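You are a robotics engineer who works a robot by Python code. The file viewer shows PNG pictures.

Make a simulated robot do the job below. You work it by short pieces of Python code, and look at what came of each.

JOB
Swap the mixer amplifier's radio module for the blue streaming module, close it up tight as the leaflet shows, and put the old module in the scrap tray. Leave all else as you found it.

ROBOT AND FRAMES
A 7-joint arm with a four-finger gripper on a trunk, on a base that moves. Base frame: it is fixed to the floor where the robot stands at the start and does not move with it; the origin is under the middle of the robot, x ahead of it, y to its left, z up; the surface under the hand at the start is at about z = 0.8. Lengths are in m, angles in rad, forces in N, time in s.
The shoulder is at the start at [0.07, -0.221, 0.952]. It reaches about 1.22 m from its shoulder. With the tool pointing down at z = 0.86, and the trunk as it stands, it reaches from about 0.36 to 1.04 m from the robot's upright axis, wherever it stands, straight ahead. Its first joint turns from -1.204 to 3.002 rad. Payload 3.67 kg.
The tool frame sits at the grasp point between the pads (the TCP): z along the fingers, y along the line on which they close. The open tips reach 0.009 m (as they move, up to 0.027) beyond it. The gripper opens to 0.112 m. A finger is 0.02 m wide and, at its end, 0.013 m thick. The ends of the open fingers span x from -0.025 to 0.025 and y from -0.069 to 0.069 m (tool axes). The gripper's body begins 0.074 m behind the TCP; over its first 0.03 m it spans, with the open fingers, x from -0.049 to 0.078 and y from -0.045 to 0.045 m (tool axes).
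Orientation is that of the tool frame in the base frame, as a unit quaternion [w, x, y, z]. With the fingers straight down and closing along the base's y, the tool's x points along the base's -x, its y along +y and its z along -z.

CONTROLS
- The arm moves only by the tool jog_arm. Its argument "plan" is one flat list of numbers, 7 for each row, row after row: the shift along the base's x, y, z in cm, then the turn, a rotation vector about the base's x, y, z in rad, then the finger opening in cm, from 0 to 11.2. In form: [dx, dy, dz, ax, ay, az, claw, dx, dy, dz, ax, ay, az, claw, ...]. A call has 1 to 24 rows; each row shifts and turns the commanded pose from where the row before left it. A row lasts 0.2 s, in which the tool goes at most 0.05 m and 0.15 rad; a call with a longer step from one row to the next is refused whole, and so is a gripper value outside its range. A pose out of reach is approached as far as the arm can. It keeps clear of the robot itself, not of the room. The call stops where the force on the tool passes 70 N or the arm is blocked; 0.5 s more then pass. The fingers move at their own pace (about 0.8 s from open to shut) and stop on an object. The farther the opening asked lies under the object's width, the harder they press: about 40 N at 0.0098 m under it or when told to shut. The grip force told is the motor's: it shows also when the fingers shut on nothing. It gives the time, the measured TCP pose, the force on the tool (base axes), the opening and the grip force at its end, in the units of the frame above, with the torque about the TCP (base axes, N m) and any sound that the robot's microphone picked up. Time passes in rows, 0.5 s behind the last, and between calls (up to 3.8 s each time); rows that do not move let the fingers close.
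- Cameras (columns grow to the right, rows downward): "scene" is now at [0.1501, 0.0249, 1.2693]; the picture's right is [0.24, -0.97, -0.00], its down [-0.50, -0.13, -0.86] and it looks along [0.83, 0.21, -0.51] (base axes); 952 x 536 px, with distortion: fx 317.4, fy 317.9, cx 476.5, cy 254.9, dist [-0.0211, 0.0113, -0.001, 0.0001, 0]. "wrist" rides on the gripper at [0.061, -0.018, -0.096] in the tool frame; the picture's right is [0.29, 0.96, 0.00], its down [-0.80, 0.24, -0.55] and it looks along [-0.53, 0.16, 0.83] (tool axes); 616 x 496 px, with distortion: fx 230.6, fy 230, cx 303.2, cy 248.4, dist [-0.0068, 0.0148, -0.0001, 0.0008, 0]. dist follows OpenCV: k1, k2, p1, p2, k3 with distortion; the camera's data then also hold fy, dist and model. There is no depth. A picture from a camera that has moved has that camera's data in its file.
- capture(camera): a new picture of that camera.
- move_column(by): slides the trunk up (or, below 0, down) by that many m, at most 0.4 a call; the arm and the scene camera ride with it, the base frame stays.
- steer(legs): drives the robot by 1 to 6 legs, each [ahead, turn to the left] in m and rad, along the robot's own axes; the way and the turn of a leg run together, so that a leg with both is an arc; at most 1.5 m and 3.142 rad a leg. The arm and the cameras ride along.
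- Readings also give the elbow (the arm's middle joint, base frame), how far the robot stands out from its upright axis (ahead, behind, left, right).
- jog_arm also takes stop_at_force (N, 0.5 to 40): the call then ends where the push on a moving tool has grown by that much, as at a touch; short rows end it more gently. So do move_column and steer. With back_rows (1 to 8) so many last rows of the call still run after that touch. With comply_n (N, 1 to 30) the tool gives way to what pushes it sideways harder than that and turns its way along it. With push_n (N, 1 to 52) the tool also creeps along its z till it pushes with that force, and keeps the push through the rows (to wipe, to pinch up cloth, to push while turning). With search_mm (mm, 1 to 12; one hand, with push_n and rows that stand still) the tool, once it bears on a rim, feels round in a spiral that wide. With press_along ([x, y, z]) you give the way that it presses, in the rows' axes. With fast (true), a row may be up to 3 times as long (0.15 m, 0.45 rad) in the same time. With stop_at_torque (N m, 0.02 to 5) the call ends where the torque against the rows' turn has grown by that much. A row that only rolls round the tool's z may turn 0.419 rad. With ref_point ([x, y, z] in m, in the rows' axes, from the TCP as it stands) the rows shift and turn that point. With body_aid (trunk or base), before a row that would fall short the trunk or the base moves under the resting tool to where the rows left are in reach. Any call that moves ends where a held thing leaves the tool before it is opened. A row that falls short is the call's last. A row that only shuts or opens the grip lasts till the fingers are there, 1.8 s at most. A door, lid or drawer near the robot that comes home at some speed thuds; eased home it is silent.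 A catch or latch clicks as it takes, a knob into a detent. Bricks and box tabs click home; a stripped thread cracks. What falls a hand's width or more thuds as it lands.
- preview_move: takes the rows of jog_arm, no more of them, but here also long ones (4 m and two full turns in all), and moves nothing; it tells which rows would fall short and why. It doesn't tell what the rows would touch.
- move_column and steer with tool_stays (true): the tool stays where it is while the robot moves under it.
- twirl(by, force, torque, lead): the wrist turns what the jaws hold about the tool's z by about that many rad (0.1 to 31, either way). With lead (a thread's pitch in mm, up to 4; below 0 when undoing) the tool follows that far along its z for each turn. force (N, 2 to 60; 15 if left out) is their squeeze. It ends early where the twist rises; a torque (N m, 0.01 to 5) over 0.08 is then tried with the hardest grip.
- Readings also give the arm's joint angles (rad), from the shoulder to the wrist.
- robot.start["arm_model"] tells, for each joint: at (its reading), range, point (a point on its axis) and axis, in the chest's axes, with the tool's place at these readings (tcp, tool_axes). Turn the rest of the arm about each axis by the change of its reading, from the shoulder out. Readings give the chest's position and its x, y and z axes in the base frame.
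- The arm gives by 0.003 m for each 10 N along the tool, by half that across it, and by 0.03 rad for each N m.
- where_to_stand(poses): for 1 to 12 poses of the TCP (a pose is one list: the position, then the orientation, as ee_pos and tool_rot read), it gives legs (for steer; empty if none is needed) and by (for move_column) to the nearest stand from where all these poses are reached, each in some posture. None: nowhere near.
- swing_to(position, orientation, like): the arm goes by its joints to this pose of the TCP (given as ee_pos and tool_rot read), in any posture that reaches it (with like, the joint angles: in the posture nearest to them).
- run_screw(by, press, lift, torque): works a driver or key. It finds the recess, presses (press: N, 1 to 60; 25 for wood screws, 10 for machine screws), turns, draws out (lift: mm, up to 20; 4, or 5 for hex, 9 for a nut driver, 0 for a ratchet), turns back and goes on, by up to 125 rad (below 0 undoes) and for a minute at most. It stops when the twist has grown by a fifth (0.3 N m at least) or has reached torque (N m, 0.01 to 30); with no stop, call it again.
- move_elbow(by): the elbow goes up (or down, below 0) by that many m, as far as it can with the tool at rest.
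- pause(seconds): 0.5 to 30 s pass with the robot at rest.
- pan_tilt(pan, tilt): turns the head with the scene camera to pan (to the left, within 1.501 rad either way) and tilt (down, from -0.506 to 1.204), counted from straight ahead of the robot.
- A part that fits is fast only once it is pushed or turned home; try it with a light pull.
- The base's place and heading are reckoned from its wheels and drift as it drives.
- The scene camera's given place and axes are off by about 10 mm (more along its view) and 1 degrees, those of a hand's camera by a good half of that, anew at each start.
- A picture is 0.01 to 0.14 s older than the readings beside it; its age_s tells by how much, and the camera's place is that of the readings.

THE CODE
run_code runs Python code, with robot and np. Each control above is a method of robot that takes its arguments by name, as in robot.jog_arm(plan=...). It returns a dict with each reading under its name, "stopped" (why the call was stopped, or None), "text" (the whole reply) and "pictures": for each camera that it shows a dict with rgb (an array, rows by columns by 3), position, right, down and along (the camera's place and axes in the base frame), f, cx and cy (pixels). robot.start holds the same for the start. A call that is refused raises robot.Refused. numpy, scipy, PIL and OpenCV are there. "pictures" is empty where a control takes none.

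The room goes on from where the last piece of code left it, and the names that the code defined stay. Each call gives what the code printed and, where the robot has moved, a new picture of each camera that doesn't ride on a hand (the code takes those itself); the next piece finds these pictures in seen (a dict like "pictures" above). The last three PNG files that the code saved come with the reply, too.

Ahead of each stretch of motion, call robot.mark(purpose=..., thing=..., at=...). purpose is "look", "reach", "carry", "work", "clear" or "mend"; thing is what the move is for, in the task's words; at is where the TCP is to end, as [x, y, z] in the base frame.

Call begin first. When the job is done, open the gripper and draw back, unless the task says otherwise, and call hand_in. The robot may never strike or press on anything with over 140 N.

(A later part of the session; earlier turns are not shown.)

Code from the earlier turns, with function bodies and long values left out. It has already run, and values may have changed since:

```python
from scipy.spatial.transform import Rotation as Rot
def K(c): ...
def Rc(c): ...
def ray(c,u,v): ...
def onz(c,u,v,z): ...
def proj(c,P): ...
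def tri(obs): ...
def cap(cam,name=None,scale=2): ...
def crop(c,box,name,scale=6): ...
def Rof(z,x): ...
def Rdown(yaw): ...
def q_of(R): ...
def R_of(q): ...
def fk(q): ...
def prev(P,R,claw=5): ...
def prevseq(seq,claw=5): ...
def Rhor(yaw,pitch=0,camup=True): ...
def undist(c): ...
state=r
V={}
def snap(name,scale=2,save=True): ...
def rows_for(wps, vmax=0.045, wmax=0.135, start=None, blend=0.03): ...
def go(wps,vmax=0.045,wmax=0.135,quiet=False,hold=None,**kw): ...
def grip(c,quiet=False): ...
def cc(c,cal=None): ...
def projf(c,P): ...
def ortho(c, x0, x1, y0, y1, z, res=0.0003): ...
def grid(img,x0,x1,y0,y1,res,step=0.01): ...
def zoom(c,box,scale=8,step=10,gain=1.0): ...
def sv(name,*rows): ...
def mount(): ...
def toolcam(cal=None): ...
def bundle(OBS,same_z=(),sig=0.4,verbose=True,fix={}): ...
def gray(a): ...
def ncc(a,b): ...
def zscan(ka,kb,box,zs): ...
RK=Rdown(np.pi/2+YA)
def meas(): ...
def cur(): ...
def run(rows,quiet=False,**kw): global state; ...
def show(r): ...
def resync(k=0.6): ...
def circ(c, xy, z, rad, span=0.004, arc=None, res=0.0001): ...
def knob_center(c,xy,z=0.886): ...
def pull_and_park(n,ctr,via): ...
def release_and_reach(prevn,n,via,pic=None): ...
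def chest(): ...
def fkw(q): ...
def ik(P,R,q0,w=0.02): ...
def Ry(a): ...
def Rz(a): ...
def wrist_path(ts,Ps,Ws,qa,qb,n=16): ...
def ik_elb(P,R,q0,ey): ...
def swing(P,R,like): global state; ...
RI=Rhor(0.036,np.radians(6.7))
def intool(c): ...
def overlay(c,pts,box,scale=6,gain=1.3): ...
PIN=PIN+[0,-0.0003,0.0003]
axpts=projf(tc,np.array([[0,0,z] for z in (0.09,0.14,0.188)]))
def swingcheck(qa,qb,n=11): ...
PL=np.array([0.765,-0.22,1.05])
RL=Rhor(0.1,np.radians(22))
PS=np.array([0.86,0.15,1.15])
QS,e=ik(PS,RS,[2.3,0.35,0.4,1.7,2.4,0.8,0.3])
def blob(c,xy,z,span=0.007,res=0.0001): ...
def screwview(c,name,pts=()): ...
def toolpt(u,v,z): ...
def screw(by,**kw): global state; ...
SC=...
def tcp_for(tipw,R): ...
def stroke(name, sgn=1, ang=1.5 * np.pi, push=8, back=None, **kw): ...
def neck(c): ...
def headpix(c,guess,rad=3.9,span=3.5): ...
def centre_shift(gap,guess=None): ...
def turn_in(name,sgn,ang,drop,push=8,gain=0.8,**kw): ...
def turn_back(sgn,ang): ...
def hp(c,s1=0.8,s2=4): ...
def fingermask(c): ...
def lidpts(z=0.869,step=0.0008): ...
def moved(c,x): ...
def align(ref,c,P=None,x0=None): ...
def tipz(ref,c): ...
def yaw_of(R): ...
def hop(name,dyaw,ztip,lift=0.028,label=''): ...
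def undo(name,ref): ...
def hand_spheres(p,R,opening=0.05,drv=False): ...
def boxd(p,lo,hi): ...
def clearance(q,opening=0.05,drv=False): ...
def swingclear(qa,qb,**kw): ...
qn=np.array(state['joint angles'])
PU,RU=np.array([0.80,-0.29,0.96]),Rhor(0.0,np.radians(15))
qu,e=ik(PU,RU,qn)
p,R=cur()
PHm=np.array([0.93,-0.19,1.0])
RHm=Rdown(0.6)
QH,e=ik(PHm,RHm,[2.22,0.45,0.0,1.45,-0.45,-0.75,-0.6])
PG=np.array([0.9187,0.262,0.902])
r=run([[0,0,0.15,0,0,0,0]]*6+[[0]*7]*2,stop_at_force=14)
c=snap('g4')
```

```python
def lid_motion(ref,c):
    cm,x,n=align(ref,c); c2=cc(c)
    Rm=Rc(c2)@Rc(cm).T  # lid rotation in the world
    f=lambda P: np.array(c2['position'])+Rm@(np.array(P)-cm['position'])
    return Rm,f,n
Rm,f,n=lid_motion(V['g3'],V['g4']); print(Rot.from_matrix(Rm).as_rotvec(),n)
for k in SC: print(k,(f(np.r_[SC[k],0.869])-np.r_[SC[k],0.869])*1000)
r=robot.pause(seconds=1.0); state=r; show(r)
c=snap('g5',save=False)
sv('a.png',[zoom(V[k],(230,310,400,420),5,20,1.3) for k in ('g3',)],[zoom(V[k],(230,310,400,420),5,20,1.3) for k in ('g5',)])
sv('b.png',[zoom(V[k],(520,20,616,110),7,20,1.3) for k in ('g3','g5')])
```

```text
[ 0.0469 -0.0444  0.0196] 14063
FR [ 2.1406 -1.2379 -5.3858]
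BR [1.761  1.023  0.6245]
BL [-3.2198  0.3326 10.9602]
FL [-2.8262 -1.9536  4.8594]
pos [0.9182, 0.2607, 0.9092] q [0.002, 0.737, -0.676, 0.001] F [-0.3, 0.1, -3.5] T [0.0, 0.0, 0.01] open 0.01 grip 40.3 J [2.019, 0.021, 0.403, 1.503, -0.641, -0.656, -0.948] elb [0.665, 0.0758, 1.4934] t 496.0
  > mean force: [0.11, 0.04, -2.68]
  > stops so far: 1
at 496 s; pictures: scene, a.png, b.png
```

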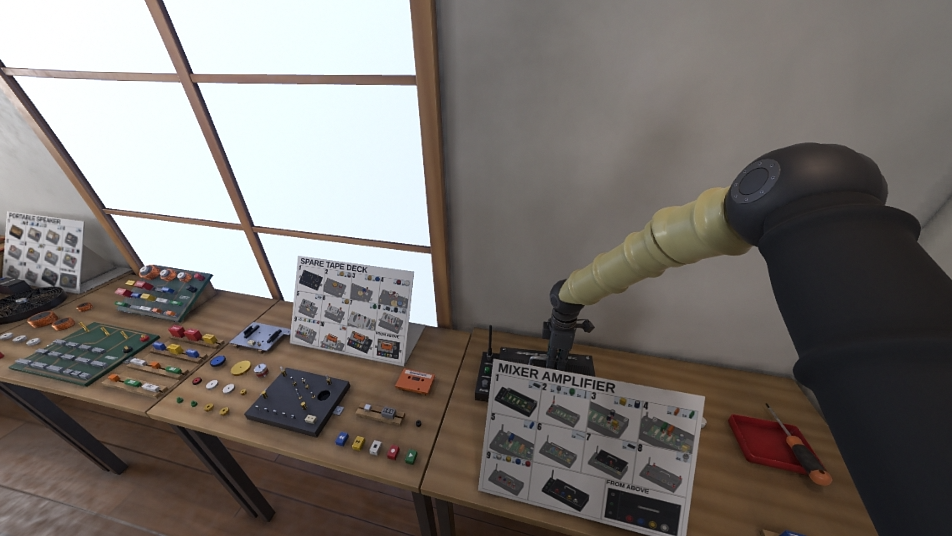

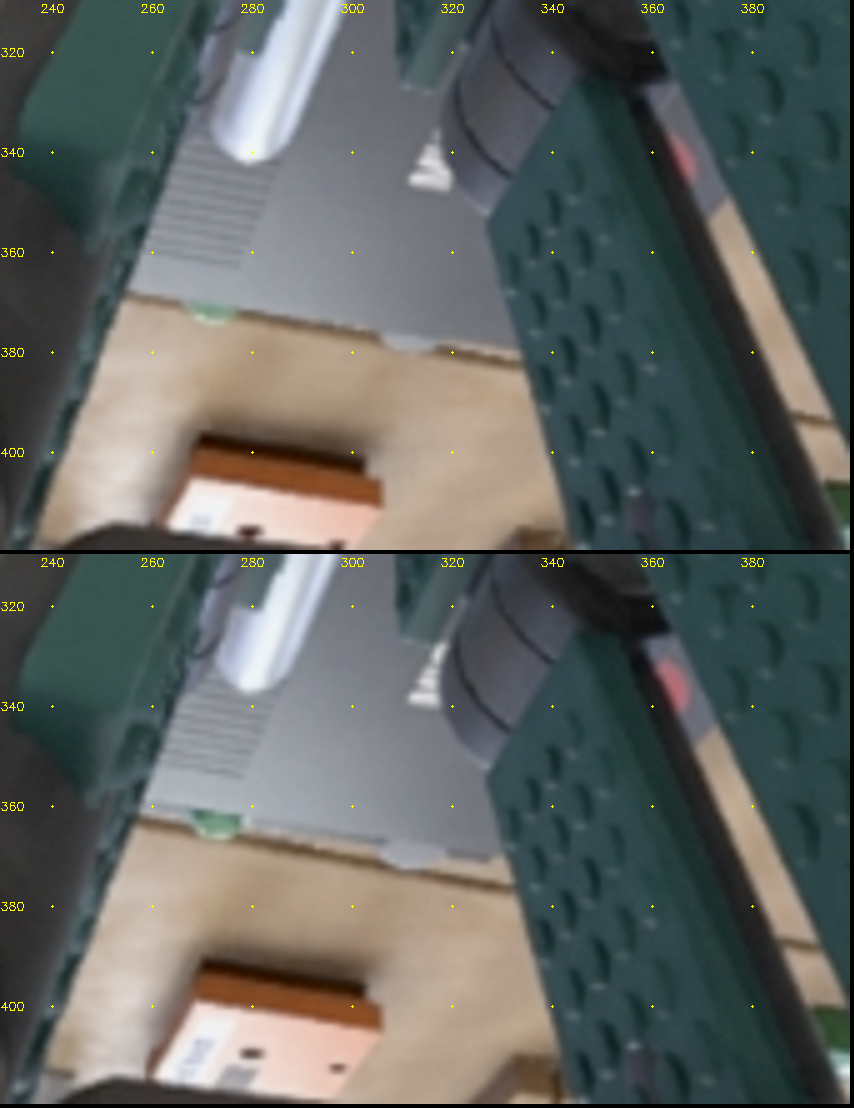

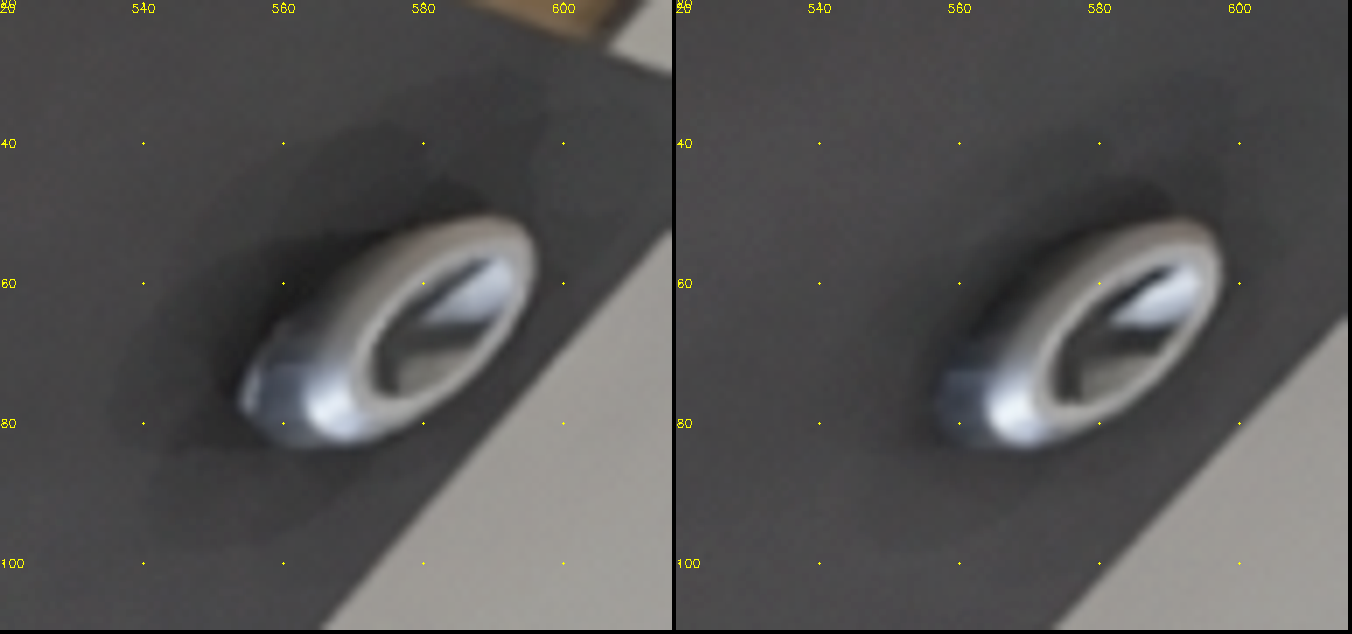

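```python
def lid_motion(ref,c,P=None):
    cr,c2=cc(ref),cc(c)
    x0=np.r_[Rot.from_matrix(Rc(cr)@Rc(c2).T).as_rotvec(),cr['position']-c2['position']]
    d=dict(c); 
    for k in('position','right','down','along'): d[k]=ref[k]
    cm,x,n=align(ref,d,P)
    Rm=Rc(c2)@Rc(cm).T
    return Rm,(lambda P: np.array(c2['position'])+Rm@(np.array(P)-cm['position'])),x
for k in ('g2','g4','g5'):
    Rm,f,x=lid_motion(V['g3'],V[k]); print(k,'world rot',Rot.from_matrix(Rm).as_rotvec(),'rel',x)
    for s in SC: print('  ',s,(f(np.r_[SC[s],0.869])-np.r_[SC[s],0.869])*1000)
sv('a.png',[zoom(V[k],(260,165,380,350),6,20,1.8) for k in ('g2','g5')])
```

```text
g2 world rot [0.001  0.0019 0.004 ] rel [ 0.0012  0.0009 -0.004  -0.0009 -0.0011 -0.0009]
   FR [1.3544 0.6479 1.0087]
   BR [1.307  1.1431 0.787 ]
   BL [0.3281 1.0588 1.0722]
   FL [0.3779 0.558  1.296 ]
g4 world rot [-0.0445 -0.0018  0.0012] rel [ 0.0492  0.0059  0.0005  0.0006 -0.0052 -0.0022]
   FR [-0.4157 -0.7467 13.2848]
   BR [-0.4297 -0.6009 12.9935]
   BL [-0.721  -0.8665  2.1949]
   FL [-0.7062 -1.0134  2.5103]
g5 world rot [-0.0445 -0.002   0.0007] rel [ 0.0494  0.0057  0.0005  0.0006 -0.0053 -0.0022]
   FR [-0.3805 -0.7748 13.3632]
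   BR [-0.3886 -0.6907 13.0992]
   BL [-0.5556 -0.9459  2.2983]
   FL [-0.547  -1.0304  2.5862]
at 496 s; pictures: a.png
```

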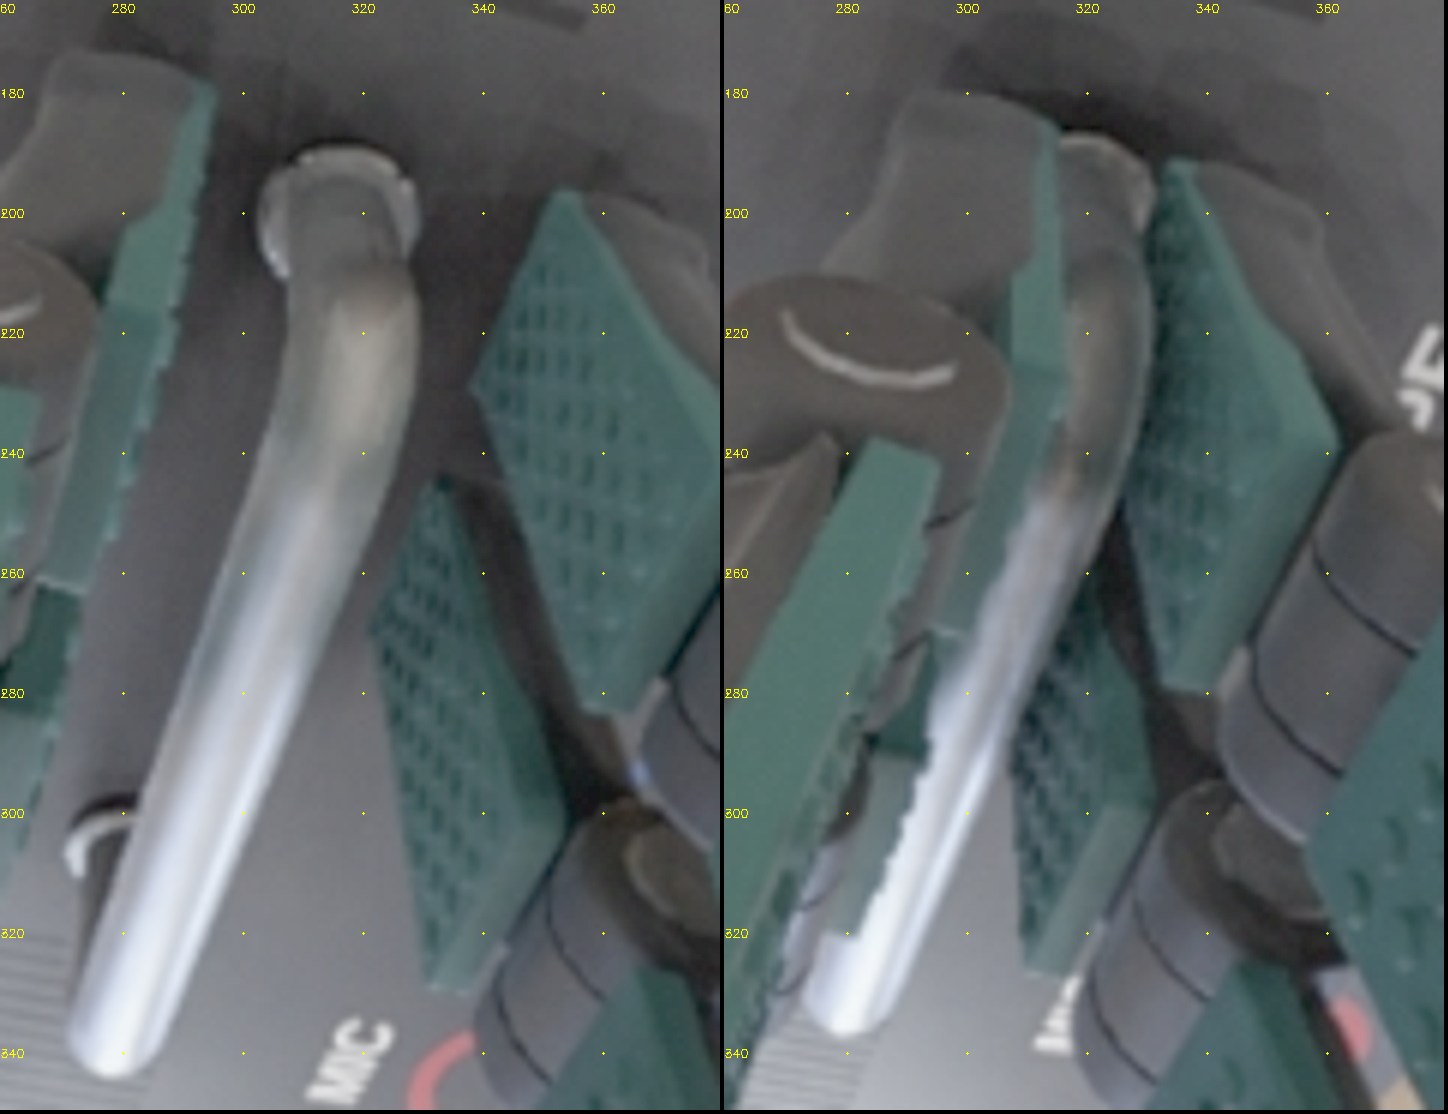

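```python
robot.mark(purpose='mend',thing="lid's handle (regrip at its middle)",at=[0.9163,0.288,0.904])
r=run([[0,0,-0.15,0,0,0,0]]*6,stop_at_force=8)
grip(2.6,True)
PG=np.array([0.9165,0.2878,0.9055])
go([(PG,RK,2.6)],vmax=0.02,quiet=True); resync(0.4)
c=snap('g6',save=False)
r=grip(0); LID_GRIP=meas(); LID_CMD=cur(); c=snap('g7')
robot.mark(purpose='work',thing='lid',at=list(PG+[0,0,0.04]))
r=run([[0,0,0.15,0,0,0,0]]*6+[[0]*7]*2,stop_at_force=14)
c=snap('g8')
Rm,f,x=lid_motion(V['g7'],V['g8']); print('world rot',Rot.from_matrix(Rm).as_rotvec(),'rel',x)
for s in SC: print('  ',s,(f(np.r_[SC[s],0.869])-np.r_[SC[s],0.869])*1000)
```

```text
pos [0.9176, 0.2634, 0.9018] q [0.001, 0.738, -0.675, 0.001] F [0.5, 0.5, -2.7] T [0.12, -0.05, 0.04] open 0.01 grip 39.7 J [2.007, 0.016, 0.4, 1.497, -0.642, -0.646, -0.946] elb [0.6656, 0.0752, 1.487] t 497.6
  > stops so far: 1
pos [0.9159, 0.289, 0.9055] q [0.001, 0.738, -0.675, 0.001] F [1.4, 1.1, 0.0] T [0.06, -0.01, 0.01] open 0.0093 grip 39.6 J [2.009, -0.017, 0.414, 1.484, -0.628, -0.658, -0.925] elb [0.6657, 0.0933, 1.4919] t 499.5
  > mean force: [0.0, -0.17, 0.97]
  > stops so far: 1
pos [0.9167, 0.2891, 0.9133] q [-0.005, 0.739, -0.674, 0.0] F [-0.6, 0.8, -3.4] T [0.13, -0.1, -0.05] open 0.0093 grip 39.4 J [2.021, -0.01, 0.419, 1.496, -0.628, -0.654, -0.932] elb [0.6633, 0.0937, 1.4953] t 501.6
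  > mean force: [-0.07, -0.86, -5.61]
  > stops so far: 1
world rot [ 0.0182 -0.0284  0.0048] rel [-0.0105  0.0237  0.001   0.0023  0.001  -0.0001]
   FR [-0.3203  0.4946  2.9644]
   BR [-0.4292  1.0514  6.6556]
   BL [-1.6509  0.916  10.4568]
   FL [-1.5384  0.3529  6.7149]
at 502 s; pictures: scene, g7.png, g8.png
```

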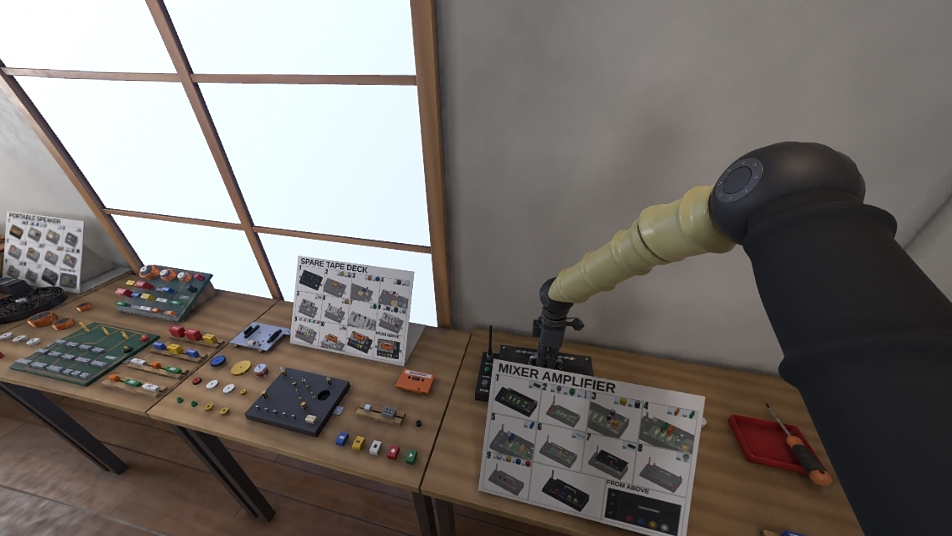

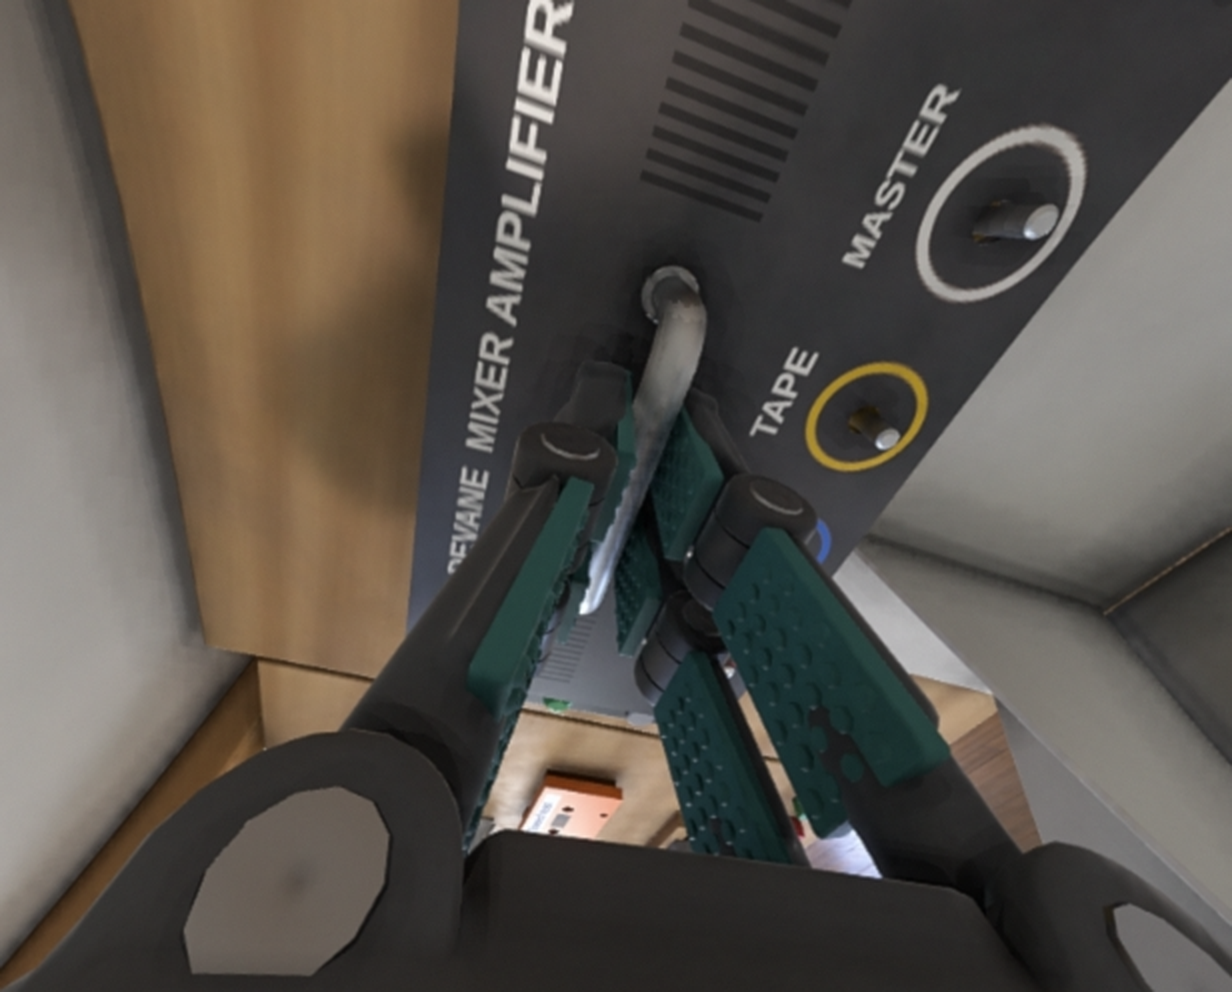

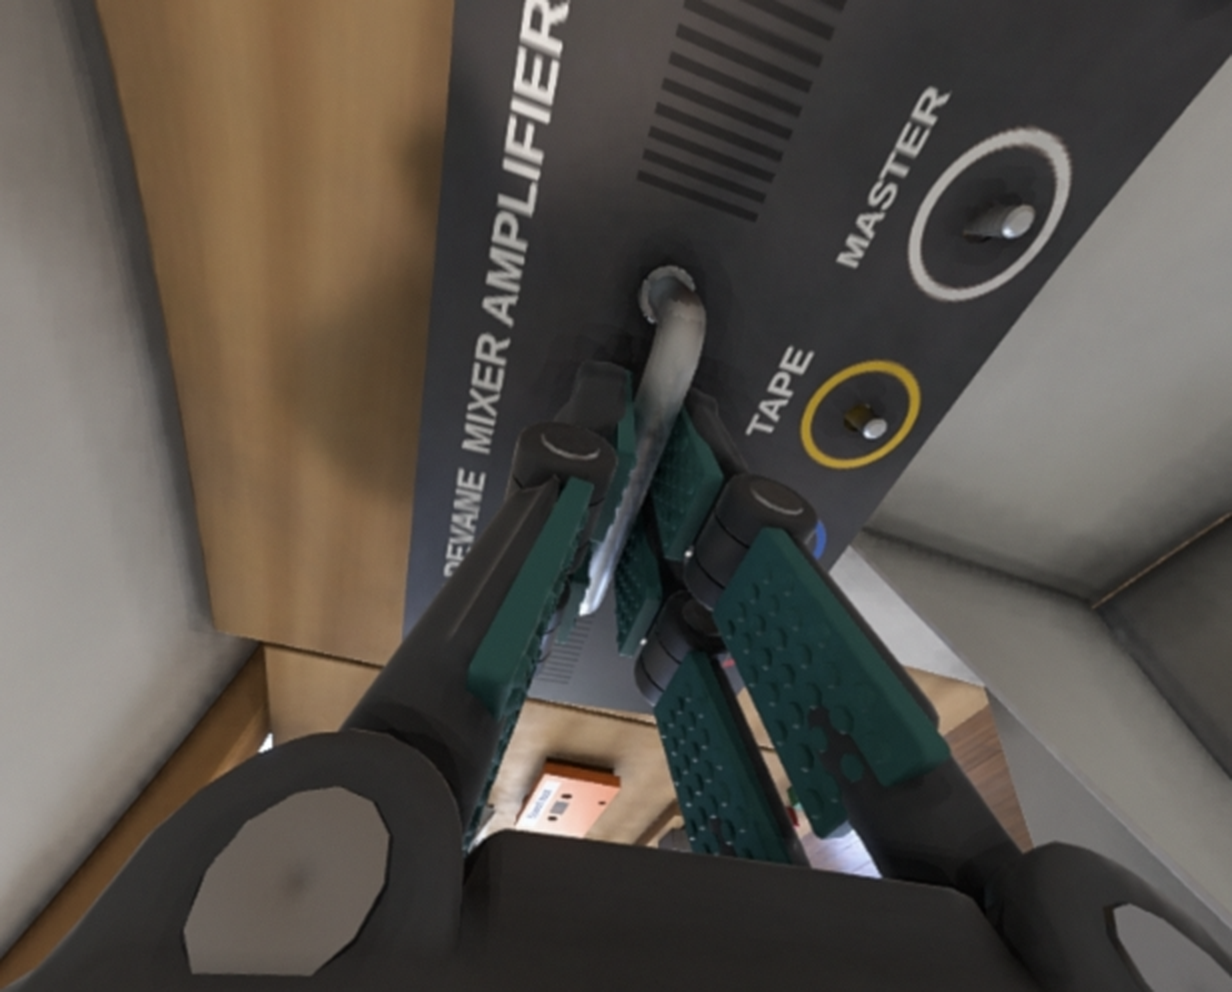

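```python
r=run([[0,0,0.1,0,0,0,0]]*4+[[0]*7]*3,stop_at_force=6)
c=snap('g9')
Rm,f,x=lid_motion(V['g7'],V['g9']); print('world rot',Rot.from_matrix(Rm).as_rotvec(),'rel',x)
for s in SC: print('  ',s,(f(np.r_[SC[s],0.869])-np.r_[SC[s],0.869])*1000)
```

```text
pos [0.9164, 0.2891, 0.9166] q [-0.003, 0.738, -0.674, -0.002] F [-0.2, 0.2, -4.1] T [0.1, -0.11, -0.02] open 0.0093 grip 39.9 J [2.026, -0.007, 0.421, 1.499, -0.627, -0.656, -0.932] elb [0.6639, 0.0888, 1.497] t 503.1
  > mean force: [0.14, 0.23, -4.56]
  > stops so far: 1
world rot [ 0.0287 -0.0587  0.0008] rel [-0.0191  0.0549  0.0023  0.0052  0.0018 -0.0005]
   FR [ 0.0371 -0.8805  2.5707]
   BR [-0.1928 -0.8844 10.0738]
   BL [-0.5661 -0.984  15.8106]
   FL [-0.3329 -0.9798  8.2083]
at 503 s; pictures: scene, g9.png
```

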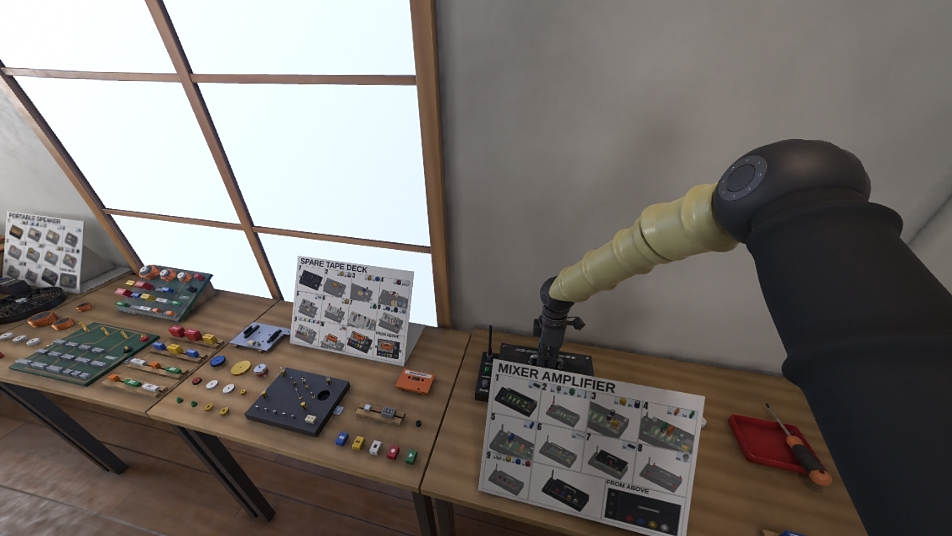

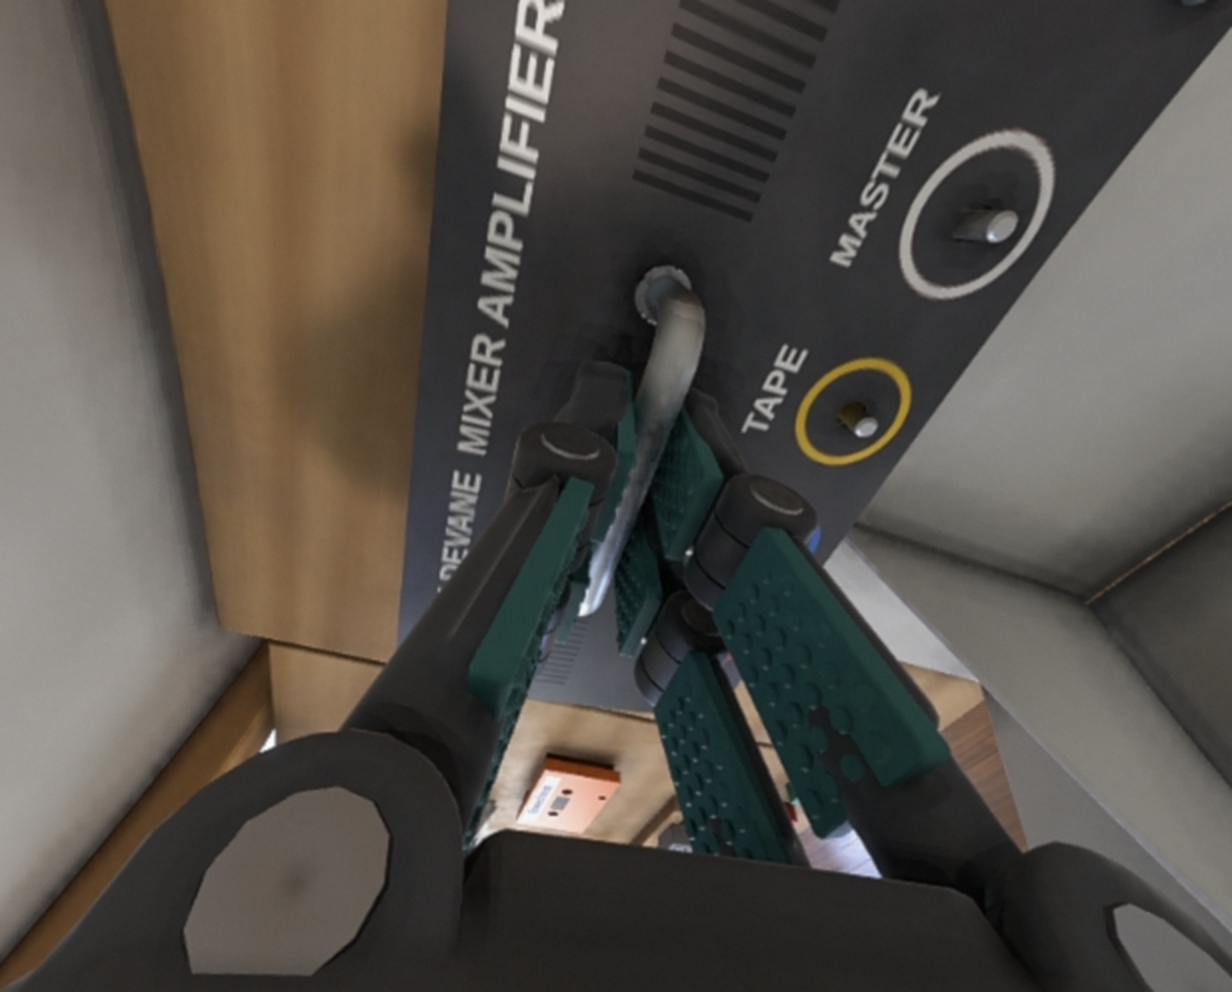

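```python
robot.mark(purpose='mend',thing='lid (front right screw caught again)',at=[0.9164,0.289,0.917])
th=-np.linspace(0,4*np.pi,17)+np.pi
pts_=np.r_[[[0,0]],0.11*np.c_[np.cos(th),np.sin(th)],[[0,0]]]
r=run([[d[0],d[1],0,0,0,0,0] for d in np.diff(pts_,axis=0)]+[[0]*7]*3,stop_at_force=8)
c=snap('g10',save=False)
Rm,f,x=lid_motion(V['g7'],V['g10']); print('world rot',Rot.from_matrix(Rm).as_rotvec(),'rel',x)
for s in SC: print('  ',s,(f(np.r_[SC[s],0.869])-np.r_[SC[s],0.869])*1000)
sv('a.png',[zoom(V[k],(380,0,616,250),3,40,1.3) for k in ('g9','g10')])
```

```text
pos [0.9166, 0.2883, 0.9178] q [-0.002, 0.739, -0.674, -0.001] F [-0.8, 0.5, -4.9] T [0.05, -0.06, 0.01] open 0.0093 grip 40.0 J [2.026, -0.009, 0.421, 1.497, -0.625, -0.66, -0.934] elb [0.6639, 0.0888, 1.497] t 507.5
  > mean force: [-0.83, 0.27, -4.16]
  > stops so far: 1
world rot [ 0.0301 -0.0678  0.0019] rel [-0.0227  0.0672  0.0028  0.0063  0.0022 -0.0007]
   FR [ 0.3029 -0.2581  2.7238]
   BR [-0.0119 -0.1594 11.3668]
   BL [-0.6654 -0.2868 17.2621]
   FL [-0.3456 -0.3865  8.5061]
at 508 s; pictures: scene, a.png
```

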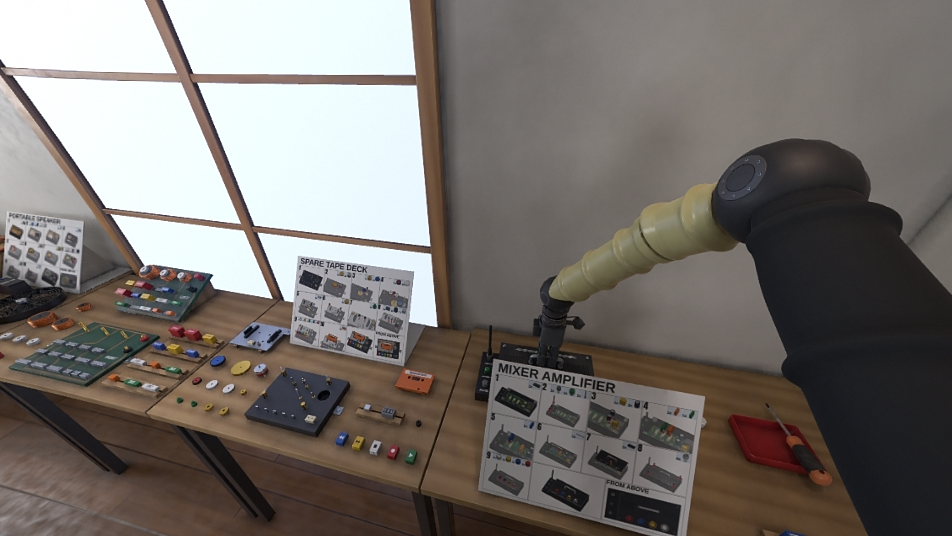

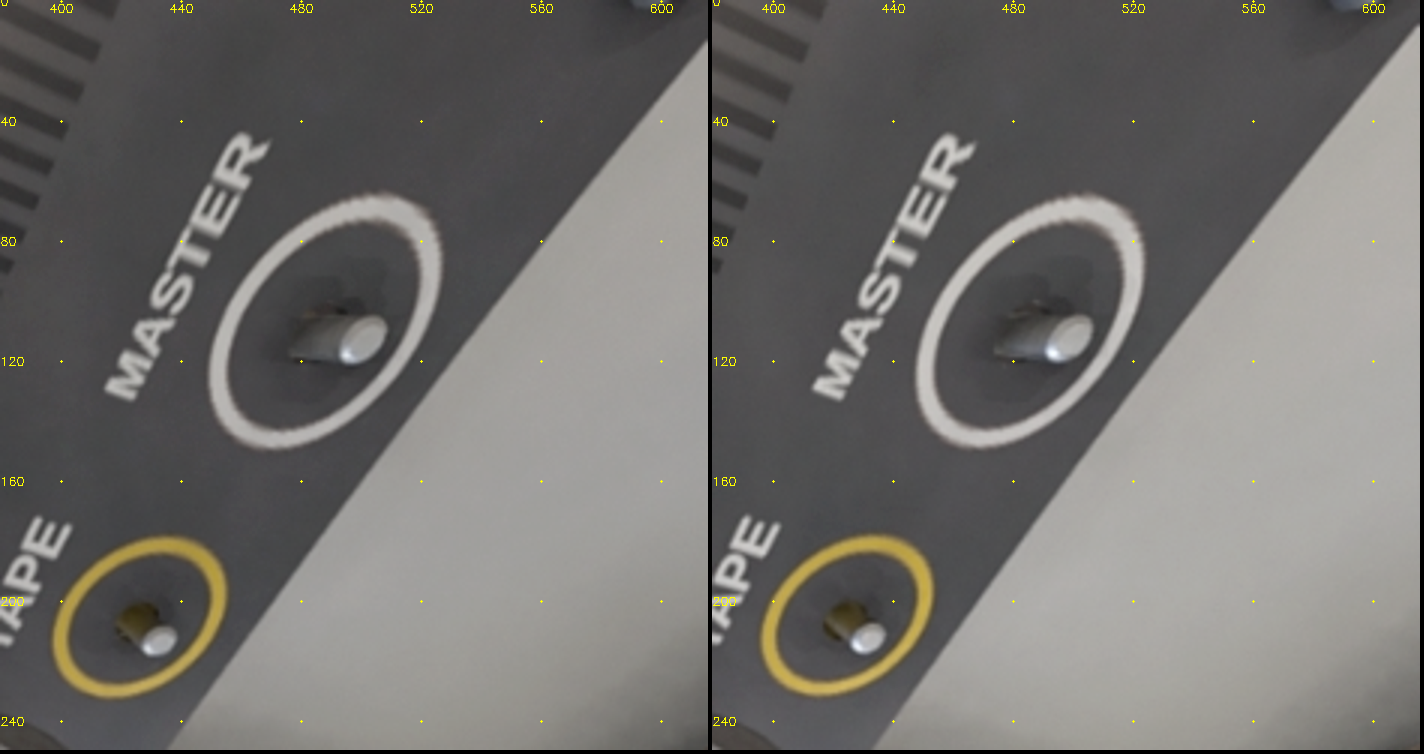

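```python
r=go([(LID_CMD[0]+[0,0,-0.0005],LID_CMD[1],0)],vmax=0.002,stop_at_force=10)
c=snap('g11',save=False)
Rm,f,x=lid_motion(V['g7'],V['g11']); print('world rot',Rot.from_matrix(Rm).as_rotvec(),'rel',x)
grip(3.0,True); p,R=cur()
go([(p+[0,0,0.06],RK,4.8),([0.922,0.2,1.0],RK,4.8)]); resync()
c=snap('g12')
cm,x,n=align(V['e11'],c); print(x)
out=[]
for nm,xy in (('FR',[0.8506,0.1612]),('BR',[0.972,0.1726])):
    P=[projf(cm,np.r_[xy,z]) for z in (0.869,0.872,0.875,0.878)];u,v=P[1].astype(int)
    out.append(overlay(c,P,(u-20,v-20,u+20,v+20),12))
sv('a.png',out)
```

```text
pos [0.9163, 0.2898, 0.9063] q [0.0, 0.739, -0.673, 0.003] F [0.2, 2.4, 4.9] T [-0.23, 0.01, 0.22] open 0.0093 grip 40.1 J [2.011, -0.019, 0.41, 1.487, -0.628, -0.654, -0.93] elb [0.665, 0.094, 1.4939] t 509.3
  > stops so far: 1
world rot [-0.0005 -0.0016  0.0056] rel [-0.002  -0.0021  0.0005 -0.0002  0.0002  0.0002]
pos [0.9216, 0.2008, 1.0019] q [-0.003, 0.739, -0.674, -0.003] F [0.4, 0.2, 0.4] T [0.0, 0.01, 0.0] open 0.0478 grip 0.0 J [2.159, 0.136, 0.403, 1.581, -0.623, -0.731, -1.038] elb [0.6281, 0.0127, 1.5606] t 512.2
  > stops so far: 1
[-0.0231 -0.0128  0.0022  0.0004  0.005   0.0032]
at 512 s; pictures: scene, g12.png, a.png
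```

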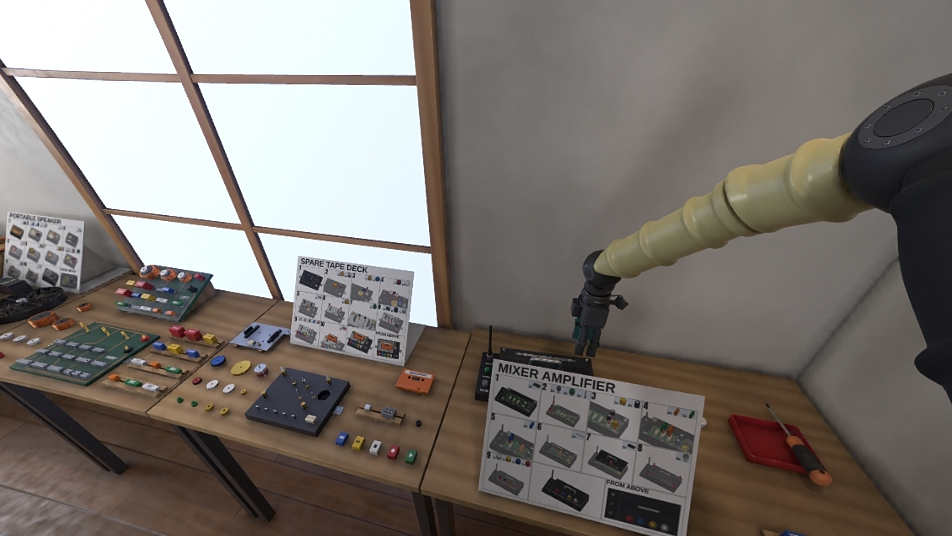

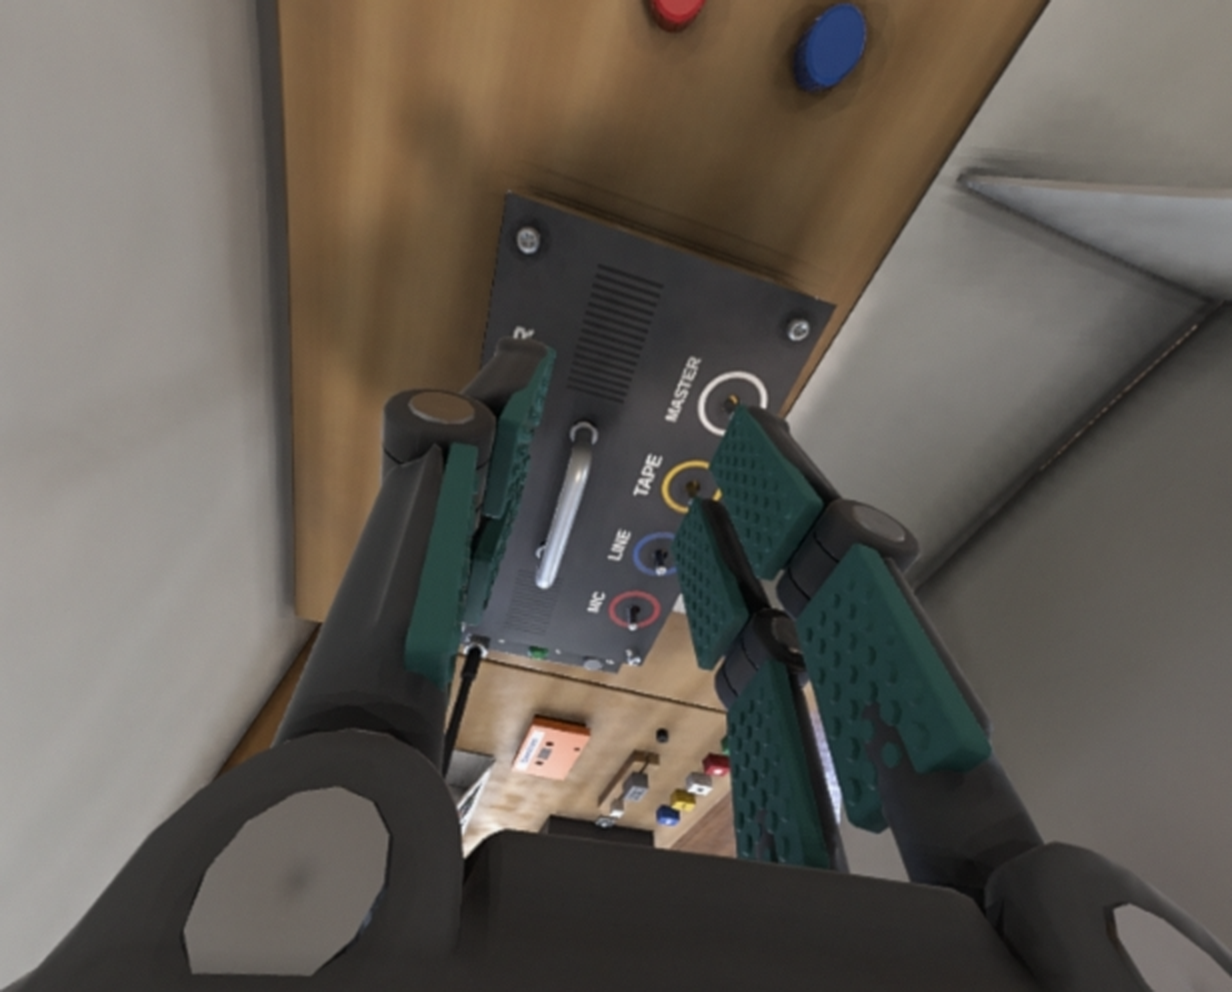

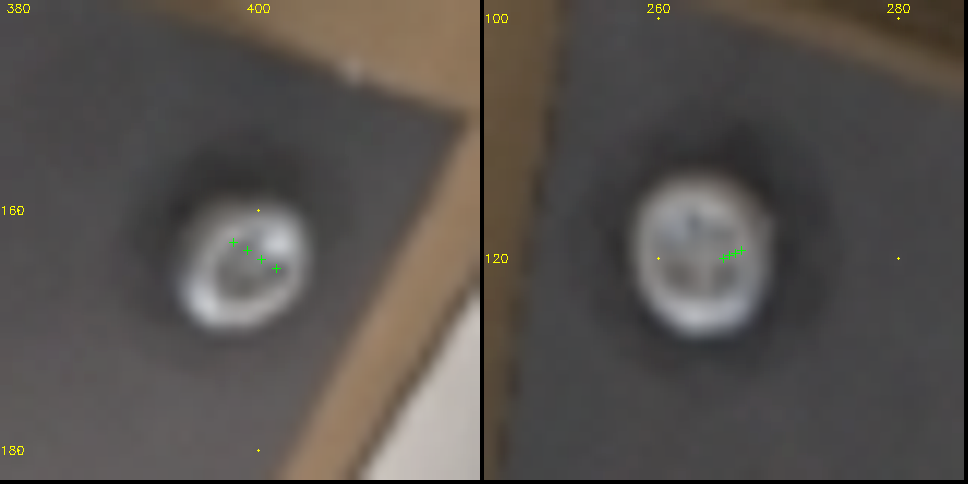

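```python
QU=np.array([2.105,0.553,-0.421,1.986,2.449,-1.351,0.105])
def fetch_driver(purpose='reach'):
    robot.mark(purpose=purpose,thing='screwdriver, from behind',at=list(PIN))
    p,R=cur()
    r=go([([0.925,0.05,max(p[2],1.0)],Rdown(1.1),4.8),(PHm,RHm,4.8)] if p[1]>0.1 else [(PHm,RHm,4.8)]); assert not r['stopped']
    cl=swingclear(np.array(state['joint angles']),QU); print(cl); assert min(cl.values())>0.035
    r=swing(PU,RU,QU); assert not r['stopped']; resync()
    r=go([(PIN+[-0.012,0.0,0.05],RI,4.8),(PIN+[-0.012,0,0.022],RI,4.8)]); assert not r['stopped'] and r['elbow'][1]>-0.32; resync()
    c=snap('h0',save=False)
    r=go([(PIN+[-0.008,0,0.002],RI,4.8),(PIN+[0,0,0.0003],RI,4.8)],vmax=0.006,stop_at_force=4); resync(0.4)
    c=snap('h1',save=False); sv('a.png',[overlay(V[k],axpts,(255,145,365,300),6) for k in ('d10','h1')])
fetch_driver('mend')
```

```text
pos [0.9299, -0.1904, 0.9975] q [0.001, -0.296, 0.955, -0.002] F [-0.2, -0.2, -0.3] T [-0.01, -0.01, 0.0] open 0.0478 grip 0.1 J [2.211, 0.454, 0.01, 1.459, -0.415, -0.744, -0.648] elb [0.58, -0.1575, 1.5503] t 514.8
  > stops so far: 1
{'leaf': np.float64(0.074), 'wall': np.float64(0.108), 'door': np.float64(0.096), 'table': np.float64(0.104), 'amp': np.float64(0.19), 'ant': np.float64(0.486), 'mod': np.float64(0.089), 'tray': np.float64(0.064)}
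pos [0.7998, -0.2905, 0.9598] q [0.0, 0.794, 0.0, 0.608] F [-0.5, 0.0, -0.4] T [0.0, -0.02, 0.01] open 0.0478 grip 0.0 J [2.133, 0.6, -0.398, 1.99, 2.433, -1.311, 0.065] elb [0.5608, -0.2337, 1.4962] t 520.7
  > stops so far: 1
pos [0.7829, -0.3167, 0.8676] q [-0.012, 0.747, 0.014, 0.664] F [0.2, 0.6, -0.2] T [-0.01, 0.02, 0.03] open 0.0478 grip 0.1 J [1.855, 0.73, -0.255, 1.798, 2.351, -1.508, 0.03] elb [0.5598, -0.2858, 1.3735] t 522.1
  > stops so far: 1
pos [0.7948, -0.3184, 0.845] q [-0.012, 0.748, 0.014, 0.664] F [-0.2, -0.3, -0.1] T [0.03, 0.0, 0.01] open 0.0478 grip 0.0 J [1.796, 0.726, -0.209, 1.742, 2.365, -1.496, 0.038] elb [0.5659, -0.2821, 1.3543] t 523.8
  > stops so far: 1
at 524 s; pictures: scene, a.png
```

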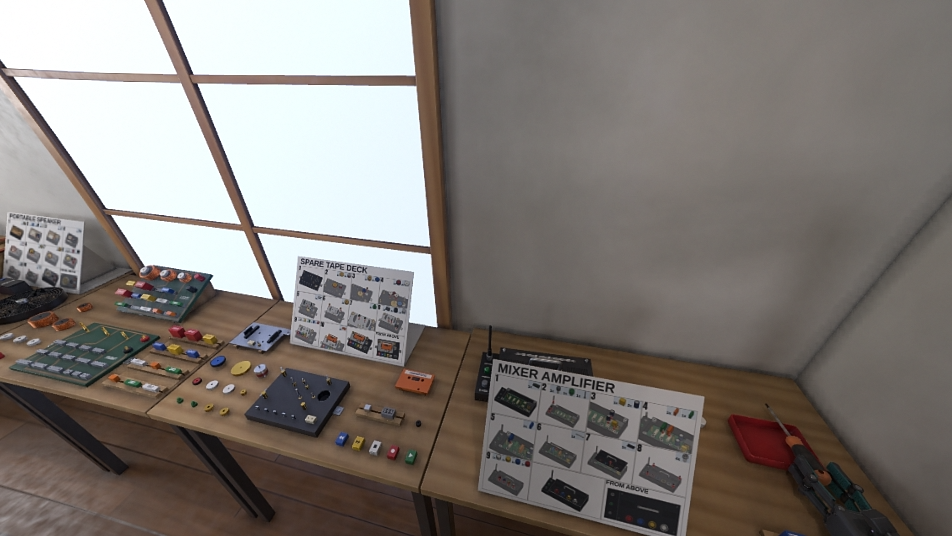

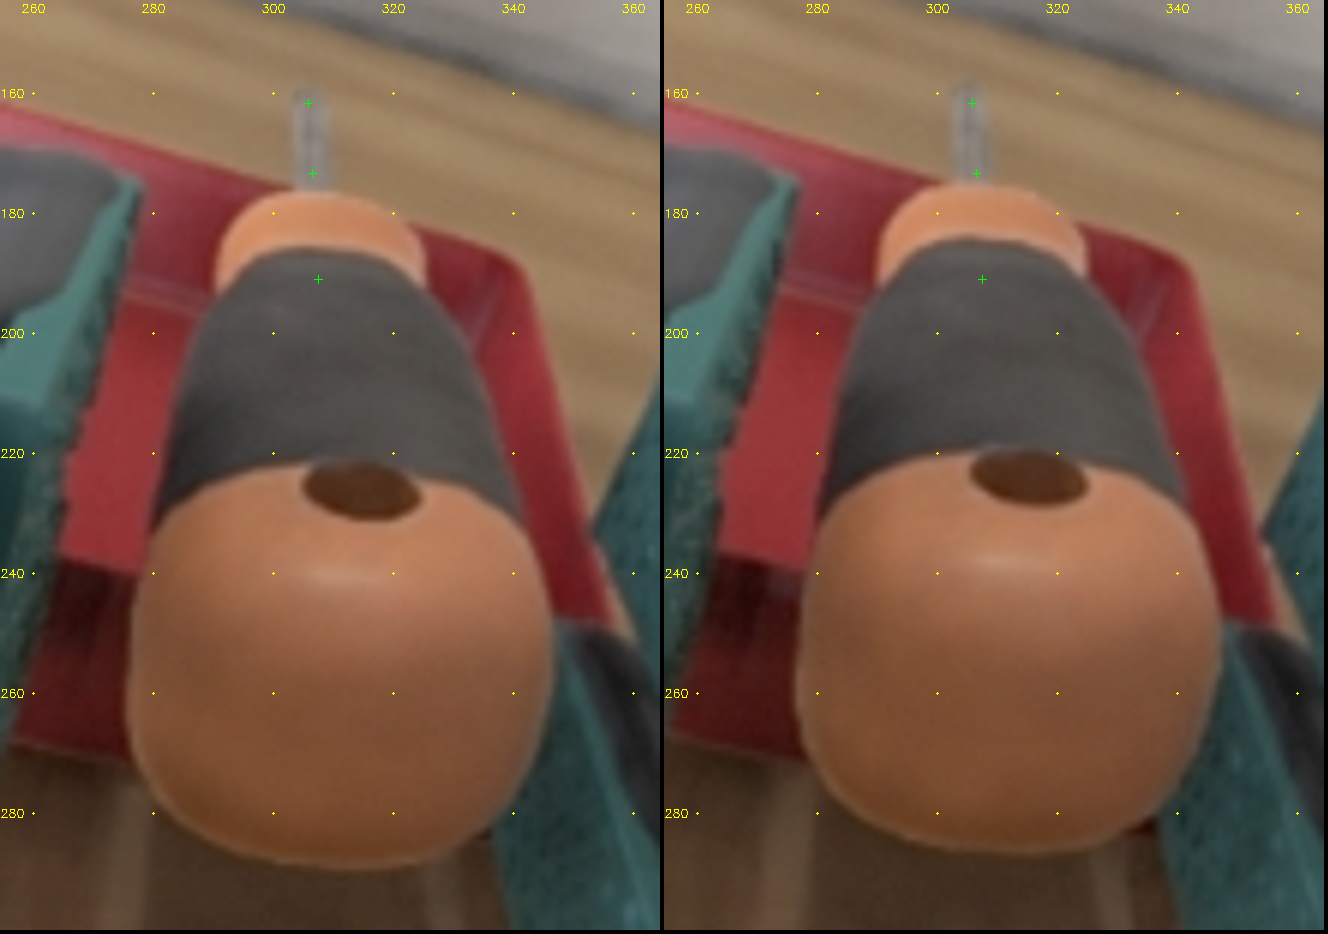

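```python
def take_driver_up(yaw_end,q7):
    rows=rows_for([(PIN+[-0.003,0,0.05],RI,0),(PL,RL,0)]); r=run(rows); assert not r['stopped']
    Re=Rdown(yaw_end); qe_,e=ik(PS,Re,np.r_[QS[:6],q7]); cl=swingclear(np.array(state['joint angles']),qe_,opening=0.032,drv=True); print(qe_.round(2),cl)
    assert cl['leaf']>0.02 and cl['table']>0.035 and cl['wall']>0.03
    r=swing(PS,Re,qe_); assert not r['stopped']; resync()
run([[0,0,0.14,0,0,0,4.8],[0]*7])
robot.mark(purpose='mend',thing='screwdriver to the front right screw',at=[0.849,0.162,1.07])
take_driver_up(np.pi-1.4,2.0)
R=Rdown(np.pi-1.4)
go([(np.r_[SC['FR'],1.0645+0.014],R,0)],vmax=0.03); resync()
c=snap('h2',save=False); sv('b.png',screwview(c,'')); sv('a.png',[overlay(V[k],axpts,(255,145,365,300),6) for k in ('f2','h2')])
```

```text
pos [0.7954, -0.3173, 0.8479] q [-0.012, 0.748, 0.012, 0.663] F [-0.2, -0.5, 0.1] T [-0.02, 0.03, -0.02] open 0.0318 grip 39.5 J [1.801, 0.726, -0.211, 1.745, 2.363, -1.492, 0.038] elb [0.5668, -0.2818, 1.3544] t 524.9
  > stops so far: 1
pos [0.7664, -0.22, 1.0514] q [-0.027, 0.828, 0.039, 0.558] F [-0.2, 0.2, -0.3] T [0.0, 0.09, 0.0] open 0.0318 grip 39.5 J [2.367, 0.433, -0.52, 2.213, 2.356, -1.199, 0.117] elb [0.5314, -0.1645, 1.6114] t 526.8
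  > stops so far: 1
[2.45 0.25 0.39 1.78 2.54 0.85 2.  ] {'leaf': np.float64(0.039), 'wall': np.float64(0.102), 'door': np.float64(0.153), 'table': np.float64(0.067), 'amp': np.float64(0.032), 'ant': np.float64(0.298), 'mod': np.float64(0.181), 'tray': np.float64(0.078)}
pos [0.8598, 0.149, 1.1506] q [-0.002, 0.766, -0.643, 0.001] F [-0.6, 0.4, -0.6] T [0.06, 0.06, 0.0] open 0.0318 grip 39.9 J [2.442, 0.26, 0.4, 1.782, 2.531, 0.848, 2.002] elb [0.5364, -0.0481, 1.6686] t 533.2
  > stops so far: 1
pos [0.8481, 0.1616, 1.0778] q [0.0, 0.764, -0.645, -0.002] F [0.4, 1.4, -1.4] T [-0.01, -0.02, -0.01] open 0.0318 grip 39.7 J [2.349, 0.246, 0.403, 1.817, 2.443, 0.745, 2.096] elb [0.5678, -0.0434, 1.6328] t 534.5
  > stops so far: 1
at 534 s; pictures: scene, b.png, a.png
```

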